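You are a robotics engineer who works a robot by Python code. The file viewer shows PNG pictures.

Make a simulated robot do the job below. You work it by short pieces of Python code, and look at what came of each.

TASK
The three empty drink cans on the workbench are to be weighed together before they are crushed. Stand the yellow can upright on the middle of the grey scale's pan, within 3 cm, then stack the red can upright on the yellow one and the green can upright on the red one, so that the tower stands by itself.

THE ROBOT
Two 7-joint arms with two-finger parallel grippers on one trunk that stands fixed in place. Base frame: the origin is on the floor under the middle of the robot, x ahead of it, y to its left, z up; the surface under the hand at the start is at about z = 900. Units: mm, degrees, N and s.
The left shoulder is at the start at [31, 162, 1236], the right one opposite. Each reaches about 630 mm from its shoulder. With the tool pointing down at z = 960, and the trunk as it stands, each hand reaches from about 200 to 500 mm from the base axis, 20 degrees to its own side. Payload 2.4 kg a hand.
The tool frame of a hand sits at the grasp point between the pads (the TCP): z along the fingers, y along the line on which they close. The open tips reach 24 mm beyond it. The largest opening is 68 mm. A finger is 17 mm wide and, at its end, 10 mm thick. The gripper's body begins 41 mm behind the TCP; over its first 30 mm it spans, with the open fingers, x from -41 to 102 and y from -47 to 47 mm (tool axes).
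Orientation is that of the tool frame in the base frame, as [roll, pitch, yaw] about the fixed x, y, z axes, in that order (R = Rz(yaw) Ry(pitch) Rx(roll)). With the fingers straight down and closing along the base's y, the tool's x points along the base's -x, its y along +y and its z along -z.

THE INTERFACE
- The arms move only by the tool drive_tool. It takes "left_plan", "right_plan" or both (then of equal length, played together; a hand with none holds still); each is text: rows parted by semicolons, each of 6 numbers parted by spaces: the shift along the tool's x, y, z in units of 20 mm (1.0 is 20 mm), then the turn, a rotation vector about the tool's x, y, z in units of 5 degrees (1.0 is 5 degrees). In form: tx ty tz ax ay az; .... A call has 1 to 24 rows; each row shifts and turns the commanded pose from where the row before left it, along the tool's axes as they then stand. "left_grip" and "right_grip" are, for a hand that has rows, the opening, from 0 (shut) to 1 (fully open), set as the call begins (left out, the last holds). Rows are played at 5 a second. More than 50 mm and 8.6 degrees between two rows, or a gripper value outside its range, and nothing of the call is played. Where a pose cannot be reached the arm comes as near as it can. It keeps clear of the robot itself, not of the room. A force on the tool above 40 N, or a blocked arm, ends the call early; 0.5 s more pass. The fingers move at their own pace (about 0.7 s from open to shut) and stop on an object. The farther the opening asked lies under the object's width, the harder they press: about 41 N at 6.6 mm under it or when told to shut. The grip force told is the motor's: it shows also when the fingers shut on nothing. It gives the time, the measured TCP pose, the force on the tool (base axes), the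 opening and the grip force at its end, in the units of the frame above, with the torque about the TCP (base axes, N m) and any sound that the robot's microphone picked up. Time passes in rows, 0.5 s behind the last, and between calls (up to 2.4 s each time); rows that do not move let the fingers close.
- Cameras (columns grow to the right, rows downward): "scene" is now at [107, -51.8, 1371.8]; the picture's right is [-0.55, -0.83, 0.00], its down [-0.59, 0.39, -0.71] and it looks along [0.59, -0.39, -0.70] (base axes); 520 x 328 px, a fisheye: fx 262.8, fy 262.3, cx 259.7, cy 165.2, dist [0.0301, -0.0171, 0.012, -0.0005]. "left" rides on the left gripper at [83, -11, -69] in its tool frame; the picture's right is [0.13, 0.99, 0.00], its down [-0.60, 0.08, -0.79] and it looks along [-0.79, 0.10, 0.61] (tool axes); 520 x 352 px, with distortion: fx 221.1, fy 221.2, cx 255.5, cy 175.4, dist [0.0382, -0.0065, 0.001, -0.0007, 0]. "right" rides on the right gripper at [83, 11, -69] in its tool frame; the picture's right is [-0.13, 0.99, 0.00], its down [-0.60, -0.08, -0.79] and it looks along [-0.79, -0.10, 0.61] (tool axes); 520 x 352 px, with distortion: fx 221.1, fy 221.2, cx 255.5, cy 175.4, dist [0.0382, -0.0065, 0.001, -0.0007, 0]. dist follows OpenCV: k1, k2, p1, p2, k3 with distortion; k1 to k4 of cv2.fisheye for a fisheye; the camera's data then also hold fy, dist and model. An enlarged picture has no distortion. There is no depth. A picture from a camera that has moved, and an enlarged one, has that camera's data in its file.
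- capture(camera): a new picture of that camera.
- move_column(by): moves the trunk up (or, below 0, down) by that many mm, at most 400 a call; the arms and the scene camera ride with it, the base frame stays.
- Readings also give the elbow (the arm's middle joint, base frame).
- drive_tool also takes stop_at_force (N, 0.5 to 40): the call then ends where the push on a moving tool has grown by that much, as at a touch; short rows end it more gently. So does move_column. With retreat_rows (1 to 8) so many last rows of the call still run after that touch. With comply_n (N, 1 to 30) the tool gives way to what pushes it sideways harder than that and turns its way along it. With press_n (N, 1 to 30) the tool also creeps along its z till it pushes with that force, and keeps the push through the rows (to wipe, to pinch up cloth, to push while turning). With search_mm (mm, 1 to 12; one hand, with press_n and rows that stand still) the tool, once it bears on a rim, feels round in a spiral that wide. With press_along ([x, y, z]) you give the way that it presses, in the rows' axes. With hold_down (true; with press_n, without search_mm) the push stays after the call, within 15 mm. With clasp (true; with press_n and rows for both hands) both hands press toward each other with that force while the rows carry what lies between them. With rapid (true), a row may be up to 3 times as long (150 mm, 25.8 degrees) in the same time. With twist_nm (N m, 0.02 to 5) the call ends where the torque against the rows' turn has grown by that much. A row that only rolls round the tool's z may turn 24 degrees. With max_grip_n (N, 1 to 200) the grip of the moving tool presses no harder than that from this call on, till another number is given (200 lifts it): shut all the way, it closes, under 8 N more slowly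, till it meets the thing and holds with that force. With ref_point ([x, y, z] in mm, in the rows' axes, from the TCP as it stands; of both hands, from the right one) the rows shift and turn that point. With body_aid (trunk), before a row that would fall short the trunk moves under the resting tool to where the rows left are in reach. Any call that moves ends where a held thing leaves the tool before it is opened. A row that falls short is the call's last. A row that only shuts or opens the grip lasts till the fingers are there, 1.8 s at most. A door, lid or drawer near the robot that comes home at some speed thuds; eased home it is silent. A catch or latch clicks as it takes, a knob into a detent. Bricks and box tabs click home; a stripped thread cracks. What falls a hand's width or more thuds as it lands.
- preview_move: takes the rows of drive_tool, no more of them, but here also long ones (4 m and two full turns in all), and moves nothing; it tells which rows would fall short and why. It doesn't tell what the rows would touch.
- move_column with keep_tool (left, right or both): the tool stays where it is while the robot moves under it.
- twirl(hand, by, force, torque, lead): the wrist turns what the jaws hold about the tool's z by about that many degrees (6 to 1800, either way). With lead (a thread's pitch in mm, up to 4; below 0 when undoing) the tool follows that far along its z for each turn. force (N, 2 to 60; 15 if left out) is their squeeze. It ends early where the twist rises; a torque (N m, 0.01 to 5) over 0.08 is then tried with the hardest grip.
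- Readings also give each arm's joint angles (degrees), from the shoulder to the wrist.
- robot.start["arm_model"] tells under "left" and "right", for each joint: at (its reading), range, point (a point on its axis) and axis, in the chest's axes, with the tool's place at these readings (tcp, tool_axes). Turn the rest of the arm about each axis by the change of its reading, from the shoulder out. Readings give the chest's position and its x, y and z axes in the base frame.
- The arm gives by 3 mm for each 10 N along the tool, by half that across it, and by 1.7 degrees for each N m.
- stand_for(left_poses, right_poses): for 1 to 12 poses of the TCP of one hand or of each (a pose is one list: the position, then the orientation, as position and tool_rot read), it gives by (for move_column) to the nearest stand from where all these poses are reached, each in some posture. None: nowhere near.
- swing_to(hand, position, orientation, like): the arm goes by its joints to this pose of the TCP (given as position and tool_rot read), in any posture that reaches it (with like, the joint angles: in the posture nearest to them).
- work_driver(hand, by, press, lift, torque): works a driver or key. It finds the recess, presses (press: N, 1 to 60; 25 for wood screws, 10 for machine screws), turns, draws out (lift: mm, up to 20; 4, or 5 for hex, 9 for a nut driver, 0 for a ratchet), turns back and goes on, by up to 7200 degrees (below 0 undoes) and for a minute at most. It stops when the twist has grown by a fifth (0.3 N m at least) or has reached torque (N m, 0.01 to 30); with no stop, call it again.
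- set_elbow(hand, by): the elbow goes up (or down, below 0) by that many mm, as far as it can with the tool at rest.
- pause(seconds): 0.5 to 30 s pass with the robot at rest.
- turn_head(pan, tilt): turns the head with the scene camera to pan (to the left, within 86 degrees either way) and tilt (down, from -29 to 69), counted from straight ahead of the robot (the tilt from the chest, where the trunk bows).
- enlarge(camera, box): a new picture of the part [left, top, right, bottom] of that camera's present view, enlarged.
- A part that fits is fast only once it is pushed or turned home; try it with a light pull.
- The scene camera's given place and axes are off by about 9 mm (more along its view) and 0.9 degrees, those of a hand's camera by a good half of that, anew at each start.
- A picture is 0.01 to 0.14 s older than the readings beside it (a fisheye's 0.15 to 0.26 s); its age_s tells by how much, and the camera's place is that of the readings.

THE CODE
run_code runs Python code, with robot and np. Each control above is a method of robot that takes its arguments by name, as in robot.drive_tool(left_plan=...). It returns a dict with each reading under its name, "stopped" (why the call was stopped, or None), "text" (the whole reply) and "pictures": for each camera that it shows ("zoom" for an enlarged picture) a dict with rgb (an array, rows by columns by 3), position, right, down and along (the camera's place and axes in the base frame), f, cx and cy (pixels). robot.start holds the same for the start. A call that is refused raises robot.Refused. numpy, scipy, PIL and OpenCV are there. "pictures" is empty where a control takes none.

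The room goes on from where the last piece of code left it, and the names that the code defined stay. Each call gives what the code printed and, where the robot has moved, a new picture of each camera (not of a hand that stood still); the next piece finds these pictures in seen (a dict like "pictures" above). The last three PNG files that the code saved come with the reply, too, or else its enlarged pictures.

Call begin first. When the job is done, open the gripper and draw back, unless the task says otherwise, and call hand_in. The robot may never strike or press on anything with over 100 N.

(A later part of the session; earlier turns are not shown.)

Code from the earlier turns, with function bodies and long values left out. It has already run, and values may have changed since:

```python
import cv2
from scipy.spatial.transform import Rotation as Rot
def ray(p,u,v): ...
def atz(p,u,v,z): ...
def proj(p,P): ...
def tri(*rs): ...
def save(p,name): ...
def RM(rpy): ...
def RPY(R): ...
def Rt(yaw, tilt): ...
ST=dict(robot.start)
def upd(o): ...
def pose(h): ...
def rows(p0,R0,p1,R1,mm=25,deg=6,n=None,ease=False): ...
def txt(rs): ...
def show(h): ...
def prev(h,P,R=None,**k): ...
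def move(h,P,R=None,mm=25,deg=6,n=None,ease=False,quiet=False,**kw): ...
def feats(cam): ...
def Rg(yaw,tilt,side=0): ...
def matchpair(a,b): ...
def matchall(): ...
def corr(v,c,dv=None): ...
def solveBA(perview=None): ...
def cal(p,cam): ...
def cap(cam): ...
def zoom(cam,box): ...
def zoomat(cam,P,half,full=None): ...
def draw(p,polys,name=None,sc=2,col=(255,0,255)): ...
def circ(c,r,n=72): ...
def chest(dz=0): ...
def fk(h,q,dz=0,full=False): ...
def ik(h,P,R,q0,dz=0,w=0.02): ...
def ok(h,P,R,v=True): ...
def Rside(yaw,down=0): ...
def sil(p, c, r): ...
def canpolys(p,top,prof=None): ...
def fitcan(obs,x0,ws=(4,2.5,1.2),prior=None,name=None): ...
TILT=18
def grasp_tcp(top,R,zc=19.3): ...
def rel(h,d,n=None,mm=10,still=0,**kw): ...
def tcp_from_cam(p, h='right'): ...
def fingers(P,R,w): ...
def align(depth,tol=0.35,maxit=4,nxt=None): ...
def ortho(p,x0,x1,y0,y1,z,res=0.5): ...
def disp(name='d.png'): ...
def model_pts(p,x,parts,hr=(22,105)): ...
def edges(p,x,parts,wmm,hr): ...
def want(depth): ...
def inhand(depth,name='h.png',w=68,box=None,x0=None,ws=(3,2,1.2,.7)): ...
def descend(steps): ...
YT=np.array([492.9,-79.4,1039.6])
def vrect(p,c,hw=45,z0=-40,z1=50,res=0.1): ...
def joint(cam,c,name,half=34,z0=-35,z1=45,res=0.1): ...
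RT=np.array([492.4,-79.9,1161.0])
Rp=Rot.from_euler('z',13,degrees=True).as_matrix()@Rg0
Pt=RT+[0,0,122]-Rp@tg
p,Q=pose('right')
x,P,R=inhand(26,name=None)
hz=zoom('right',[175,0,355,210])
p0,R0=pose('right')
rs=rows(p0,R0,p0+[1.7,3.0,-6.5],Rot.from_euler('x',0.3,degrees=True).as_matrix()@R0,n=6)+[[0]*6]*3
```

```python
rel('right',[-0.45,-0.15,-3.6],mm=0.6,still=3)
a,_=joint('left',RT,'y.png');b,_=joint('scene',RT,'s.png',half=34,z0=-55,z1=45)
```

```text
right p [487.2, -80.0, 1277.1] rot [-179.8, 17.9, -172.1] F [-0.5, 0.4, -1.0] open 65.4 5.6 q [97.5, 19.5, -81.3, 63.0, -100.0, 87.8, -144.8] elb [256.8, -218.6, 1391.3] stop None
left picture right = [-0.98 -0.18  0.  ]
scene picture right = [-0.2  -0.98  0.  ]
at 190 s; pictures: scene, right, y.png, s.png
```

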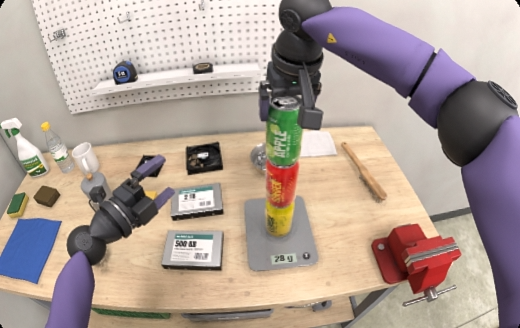

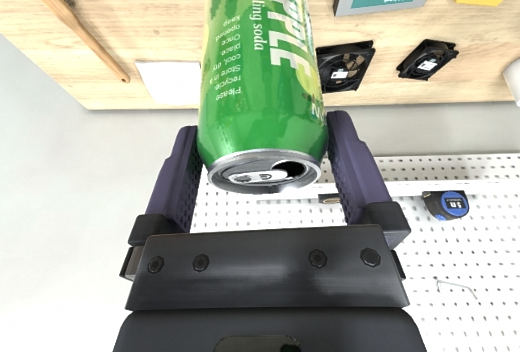

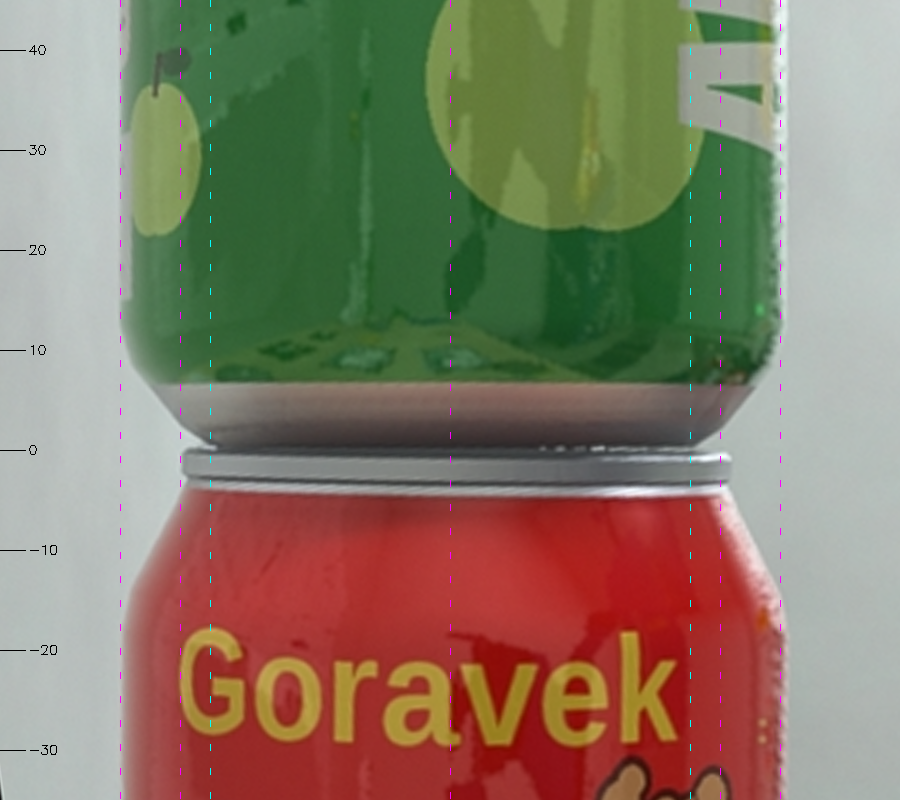

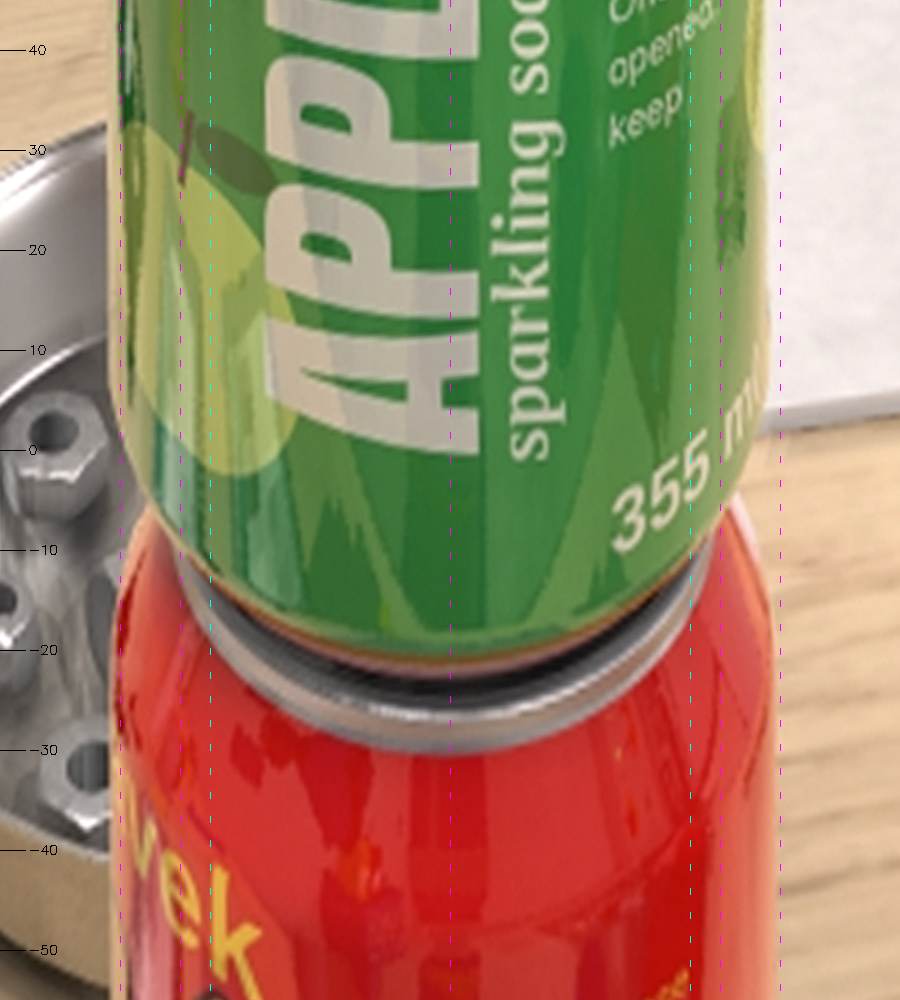

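```python
rel('right',[-0.3,-0.1,-0.7],n=3,still=5)
a,_=joint('left',RT,'y.png');disp();
```

```text
right p [485.4, -79.3, 1276.7] rot [-179.8, 17.9, -172.1] F [0.8, -0.7, 1.3] open 65.4 5.5 q [97.4, 19.6, -81.3, 63.4, -100.1, 87.8, -144.5] elb [256.8, -218.6, 1391.3] stop None
left picture right = [-0.98 -0.18  0.  ]
at 192 s; pictures: scene, y.png, d.png
```

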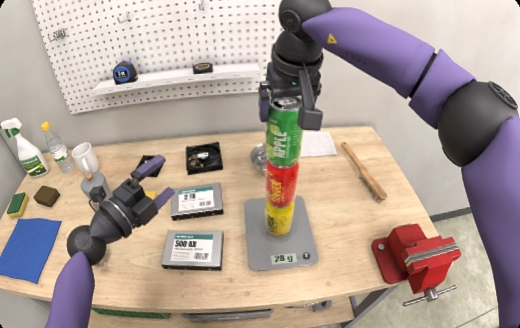

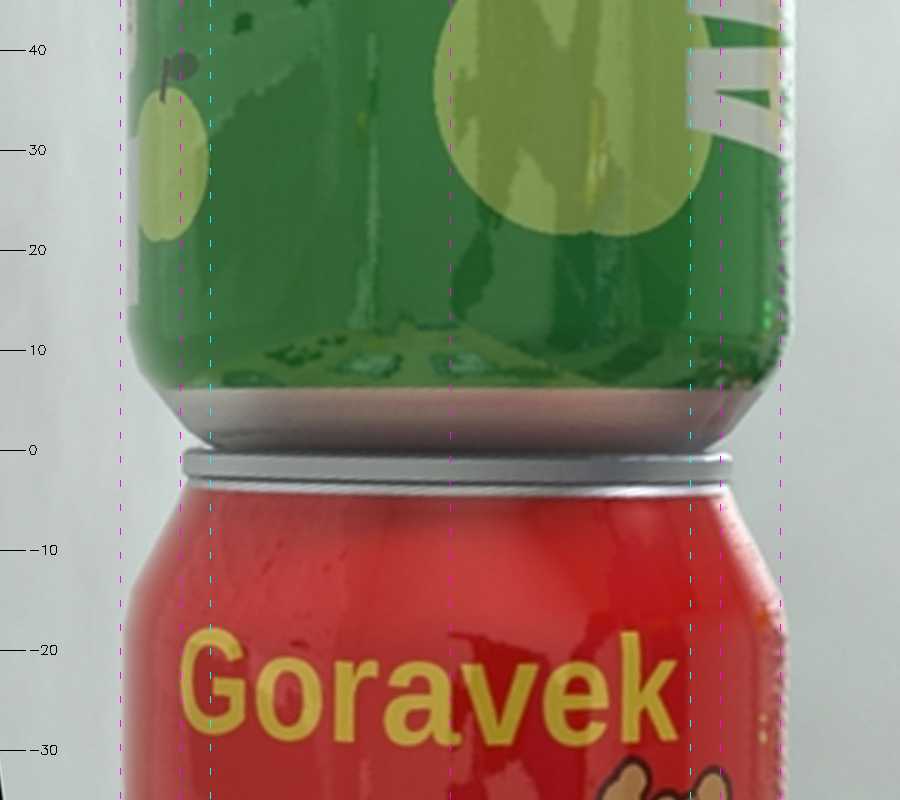

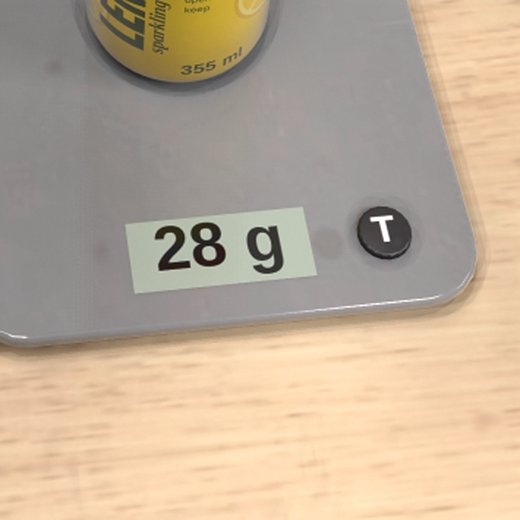

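```python
rel('right',[0,0,-0.6],n=3,still=5)
a,_=joint('left',RT,'y.png');disp();
```

```text
right p [486.1, -78.1, 1276.2] rot [-179.9, 18.0, -172.2] F [0.2, 0.1, 1.4] open 65.4 5.4 q [97.3, 19.5, -81.4, 63.0, -100.1, 87.6, -144.8] elb [258.7, -217.8, 1387.5] stop None
left picture right = [-0.98 -0.18  0.  ]
at 194 s; pictures: scene, y.png, d.png
```

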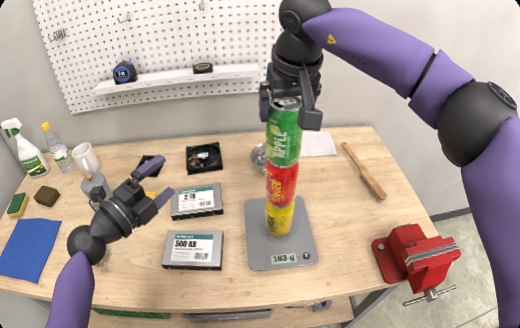

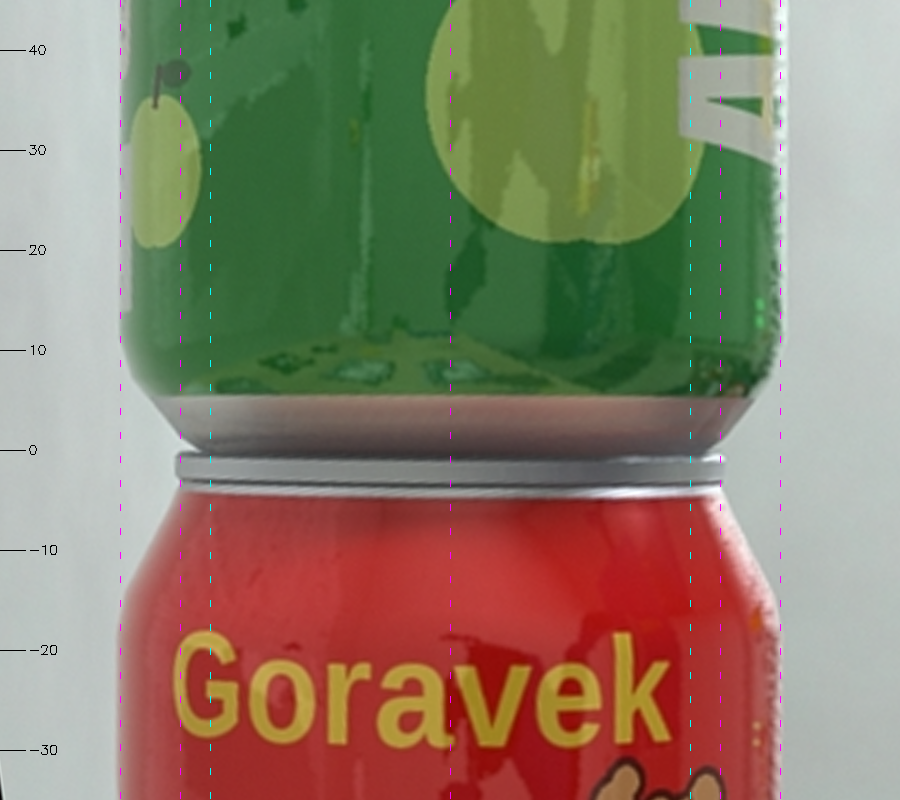

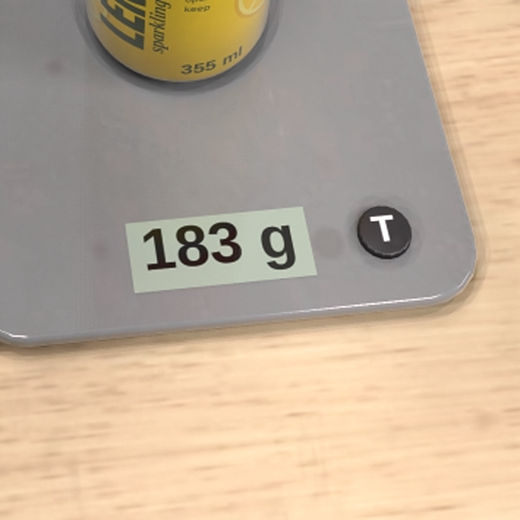

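```python
x,P,R=inhand(26,name=None)
o=upd(robot.drive_tool(right_plan=txt([[0]*6]*5),right_grip=1.0));show('right')
upd(robot.pause(seconds=2));
x,P,R=inhand(26);a,_=joint('left',RT,'y.png');disp();
```

```text
fit [ 493.07  -79.83 1281.75] [(35, 0.11), (40, 0.04)]
can top in tool [-8.34 -0.25 -4.12] off [-0.5  -0.1   0.61] tcp [ 486.4  -80.5 1275.3]
right p [486.2, -78.0, 1275.7] rot [-179.8, 18.4, -172.1] F [-0.1, -0.1, -0.5] open 68.2 0.1 q [97.3, 19.8, -81.5, 63.9, -100.5, 87.3, -144.3] elb [254.9, -217.8, 1388.2] stop None
fit [ 490.19  -79.37 1282.23] [(36, 0.13), (40, 0.02)]
can top in tool [-7.06 -0.21 -5.57] off [ 0.78 -0.06 -0.84] tcp [ 485.3  -79.9 1274.7]
left picture right = [-0.98 -0.18  0.  ]
at 197 s; pictures: scene, h.png, y.png, d.png
```

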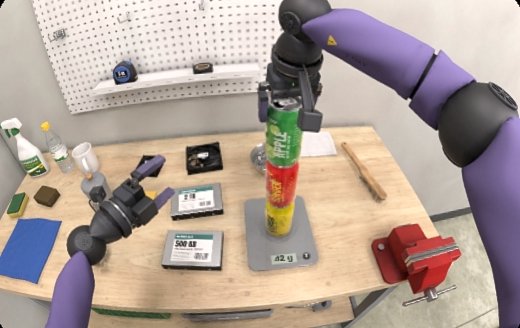

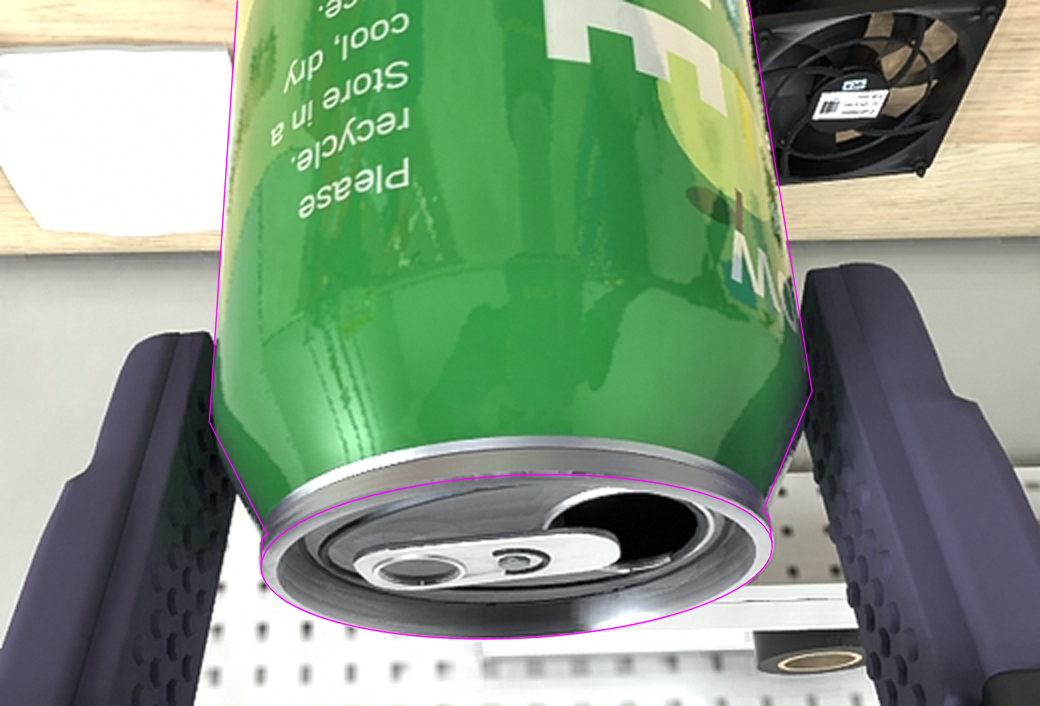

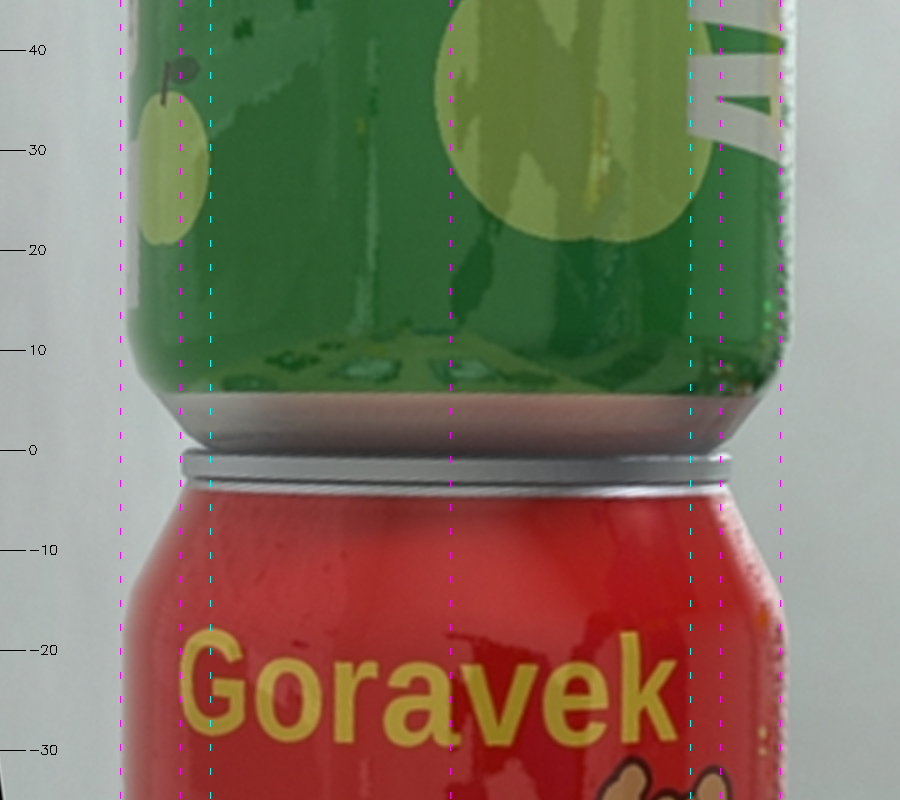

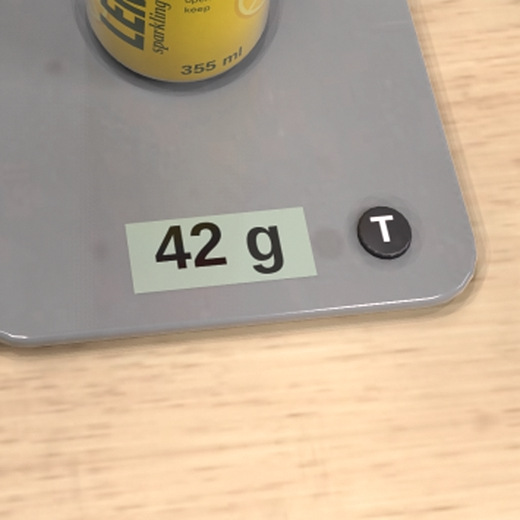

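```python
print(ok('right',np.array(ST['right_position'])+[0,0,62],pose('right')[1]))
rel('right',[0,0,7],mm=1.0,still=1)
x,P,R=inhand(19,name=None)
e=R.T@(x[:3]-P)-want(19)
if abs(e[1])<0.95:
    rel('right',np.array([0,0,10.])+R[:,1]*e[1]*0.5,mm=1.2,still=1)
    x,P,R=inhand(9,name=None)
    rel('right',[0,0,42],mm=4,still=1)
    x,P,R=inhand(-33)
```

```text
True
right p [484.7, -78.5, 1280.8] rot [-179.8, 18.4, -172.1] F [0.0, -0.5, 0.3] open 68.2 0.0 q [98.0, 19.6, -81.2, 63.5, -100.1, 88.0, -144.4] elb [255.9, -219.2, 1391.6] stop None
fit [ 491.23  -78.5  1284.2 ] [(36, 0.18), (40, 0.03)]
can top in tool [-5.72 -0.64  0.53] off [-0.05 -0.49 -1.4 ] tcp [ 485.6  -78.6 1282.9]
right p [486.9, -79.0, 1293.5] rot [-179.8, 18.4, -172.1] F [0.0, 0.6, 0.5] open 68.2 0.1 q [99.4, 18.8, -80.8, 61.6, -99.4, 89.2, -145.5] elb [255.8, -213.5, 1397.2] stop None
fit [ 491.21  -78.79 1282.49] [(40, 0.16), (40, 0.06)]
can top in tool [-1.72 -0.04 11.05] off [ 0.87  0.11 -0.39] tcp [ 486.1  -79.4 1292.4]
right p [486.3, -78.9, 1335.8] rot [-179.8, 18.4, -172.1] F [0.3, 0.1, -0.7] open 68.2 0.0 q [104.8, 15.7, -79.3, 54.3, -97.3, 93.7, -149.5] elb [254.6, -199.7, 1420.3] stop None
fit [ 491.66  -78.48 1281.67] [(33, 0.21), (40, 0.18)]
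can top in tool [11.37  0.77 53.21] off [0.98 0.92 1.82] tcp [ 485.9  -79.9 1335.8]
at 204 s; pictures: scene, right, h.png
```

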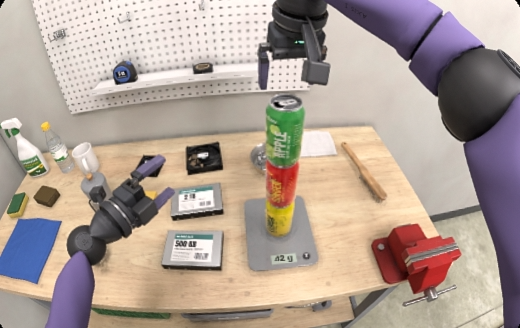

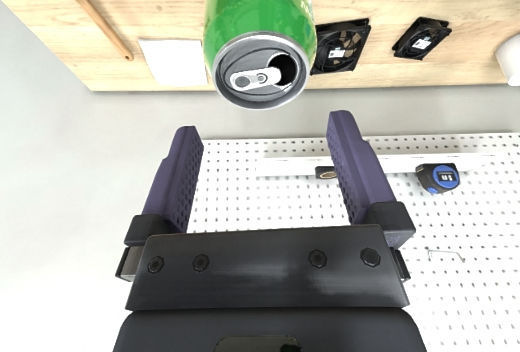

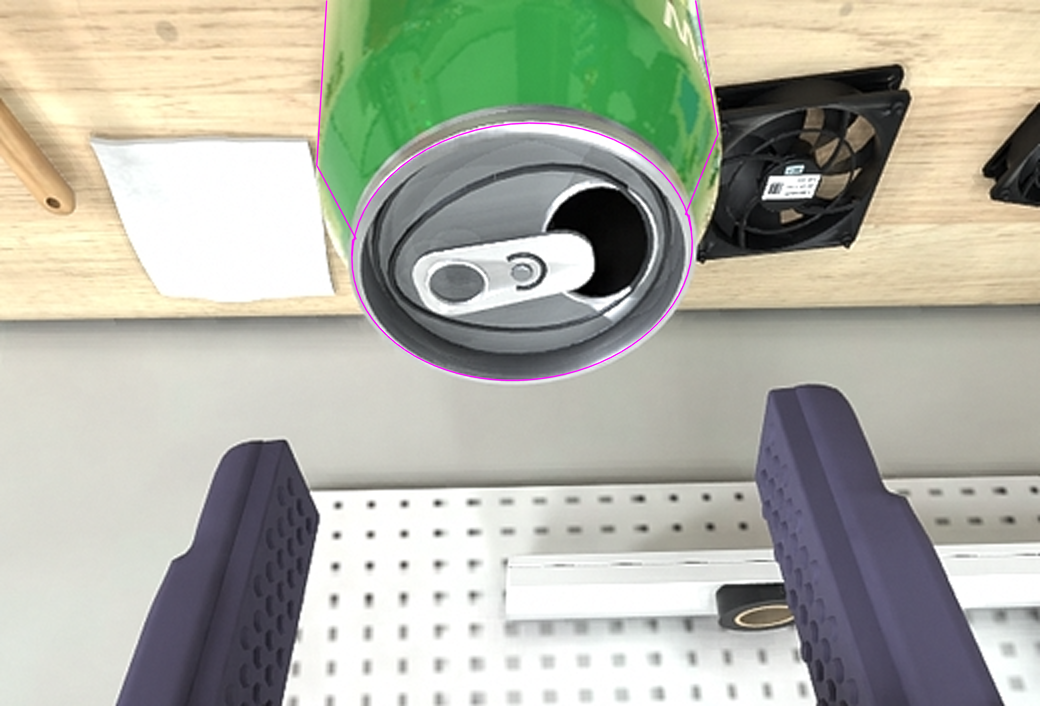

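```python
if ok('right',[400,-270,1360],Rt(0,TILT)): move('right',[400,-270,1360],Rt(0,TILT),mm=12,ease=True)
if ok('left',[350,220,1170],Rside(-25,3)): move('left',[350,220,1170],Rside(-25,3),mm=12,ease=True)
o=upd(robot.pause(seconds=10));print([l for l in o['text'].split('\n') if 'sound' in l])
c=np.array([492.5,-79.5,1100])
zs=zoomat('scene',c,100);save(zs,'s.png')
zl=zoomat('left',c,105);im,_,_,_=vrect(zl,c,80,-200,200,0.4);save(im,'y.png')
zb2=zoomat('scene',[490,-80,950],50)
im=ortho(zb2,350,620,-200,40,918)
for cc,rr,col in [((487.5,-81),30,(0,0,255)),((492.8,-79.4),24,(255,0,255))]:
    cv2.circle(im,(int((40-cc[1])*2),int((620-cc[0])*2)),int(rr*2),col,1,cv2.LINE_AA)
save(im,'o.png')
Yf=fitcan([(zb2,'b',(40,105)),(zoomat('left',[492,-80,980],40),'b',(30,105))],YT,prior=[10,10,0.01])
```

```text
right p [401.1, -271.6, 1359.9] rot [179.7, 17.5, -179.8] F [-0.7, -0.1, 0.1] open 68.2 0.0 q [107.0, 56.4, -74.4, 84.3, -92.0, 103.9, -152.7] elb [172.3, -348.6, 1408.3] stop None
  err [ 1.1 -1.6 -0.1] [0.28 0.5  0.29]
left p [349.3, 219.5, 1170.0] rot [93.2, -0.1, 64.5] F [0.0, 0.8, 0.5] open 68.0 0.1 q [-20.4, 32.4, 13.4, 118.7, 94.5, -24.0, -148.1] elb [-24.3, 296.8, 1166.3] stop None
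  err [-0.7 -0.5  0. ] [ 0.18  0.14 -0.5 ]
[]
fit [ 491.56  -79.02 1039.6 ] [(60, 0.32), (46, 0.52)]
at 221 s; pictures: scene, right, left, s.png, y.png, o.png
```

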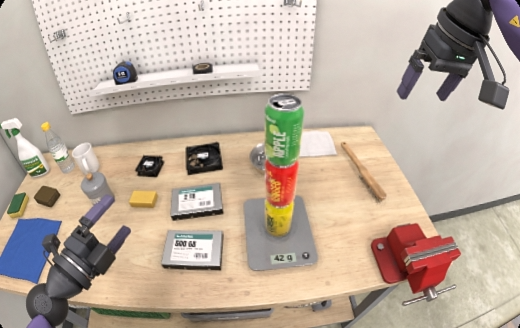

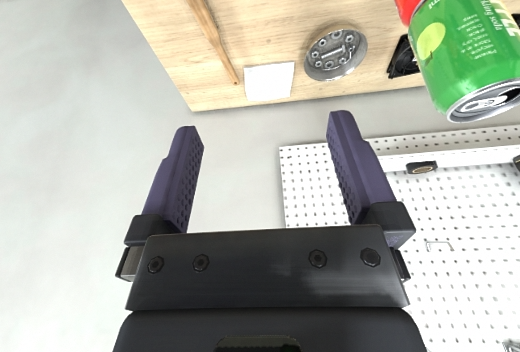

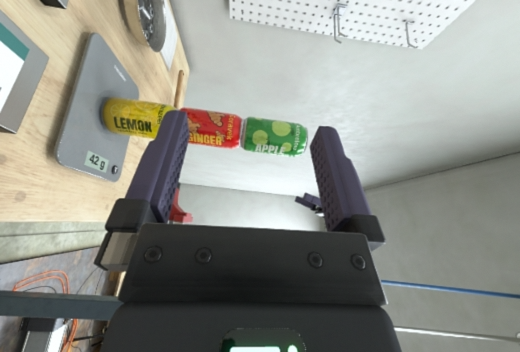

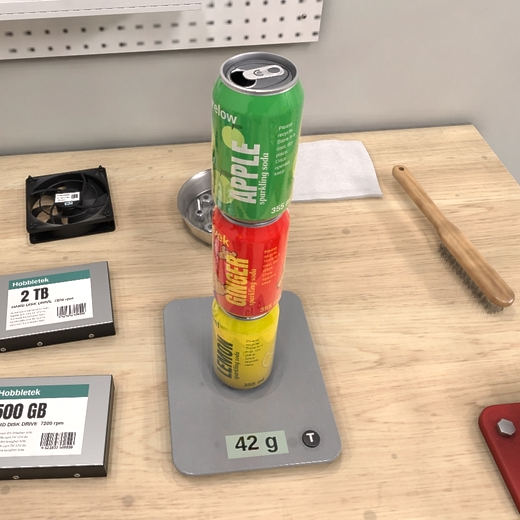

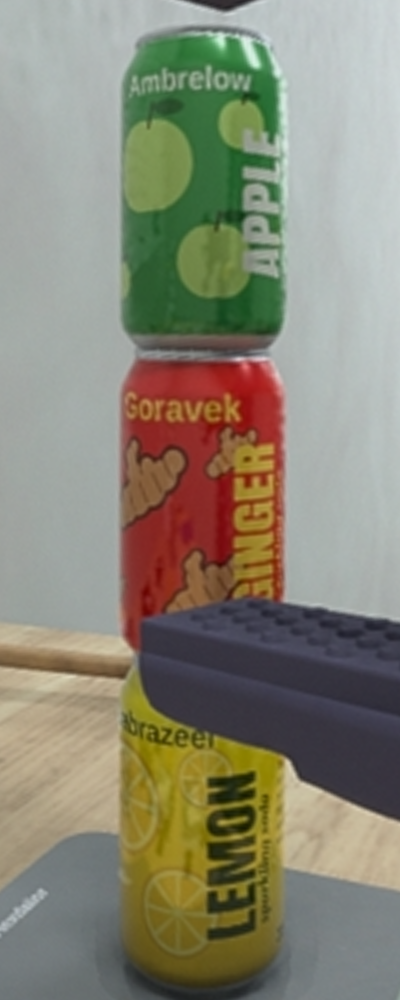

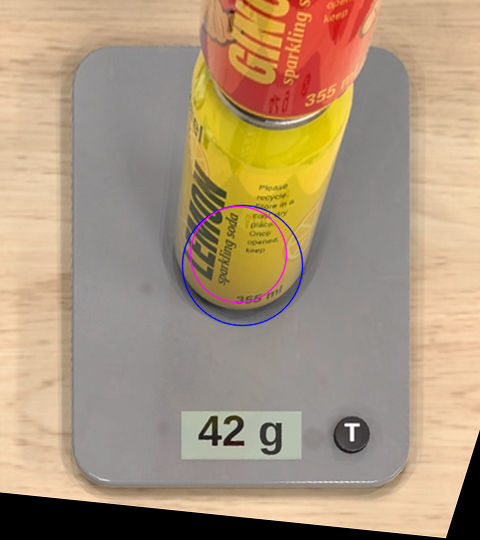

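Request:
hand_in()

```text
Handed in.
```

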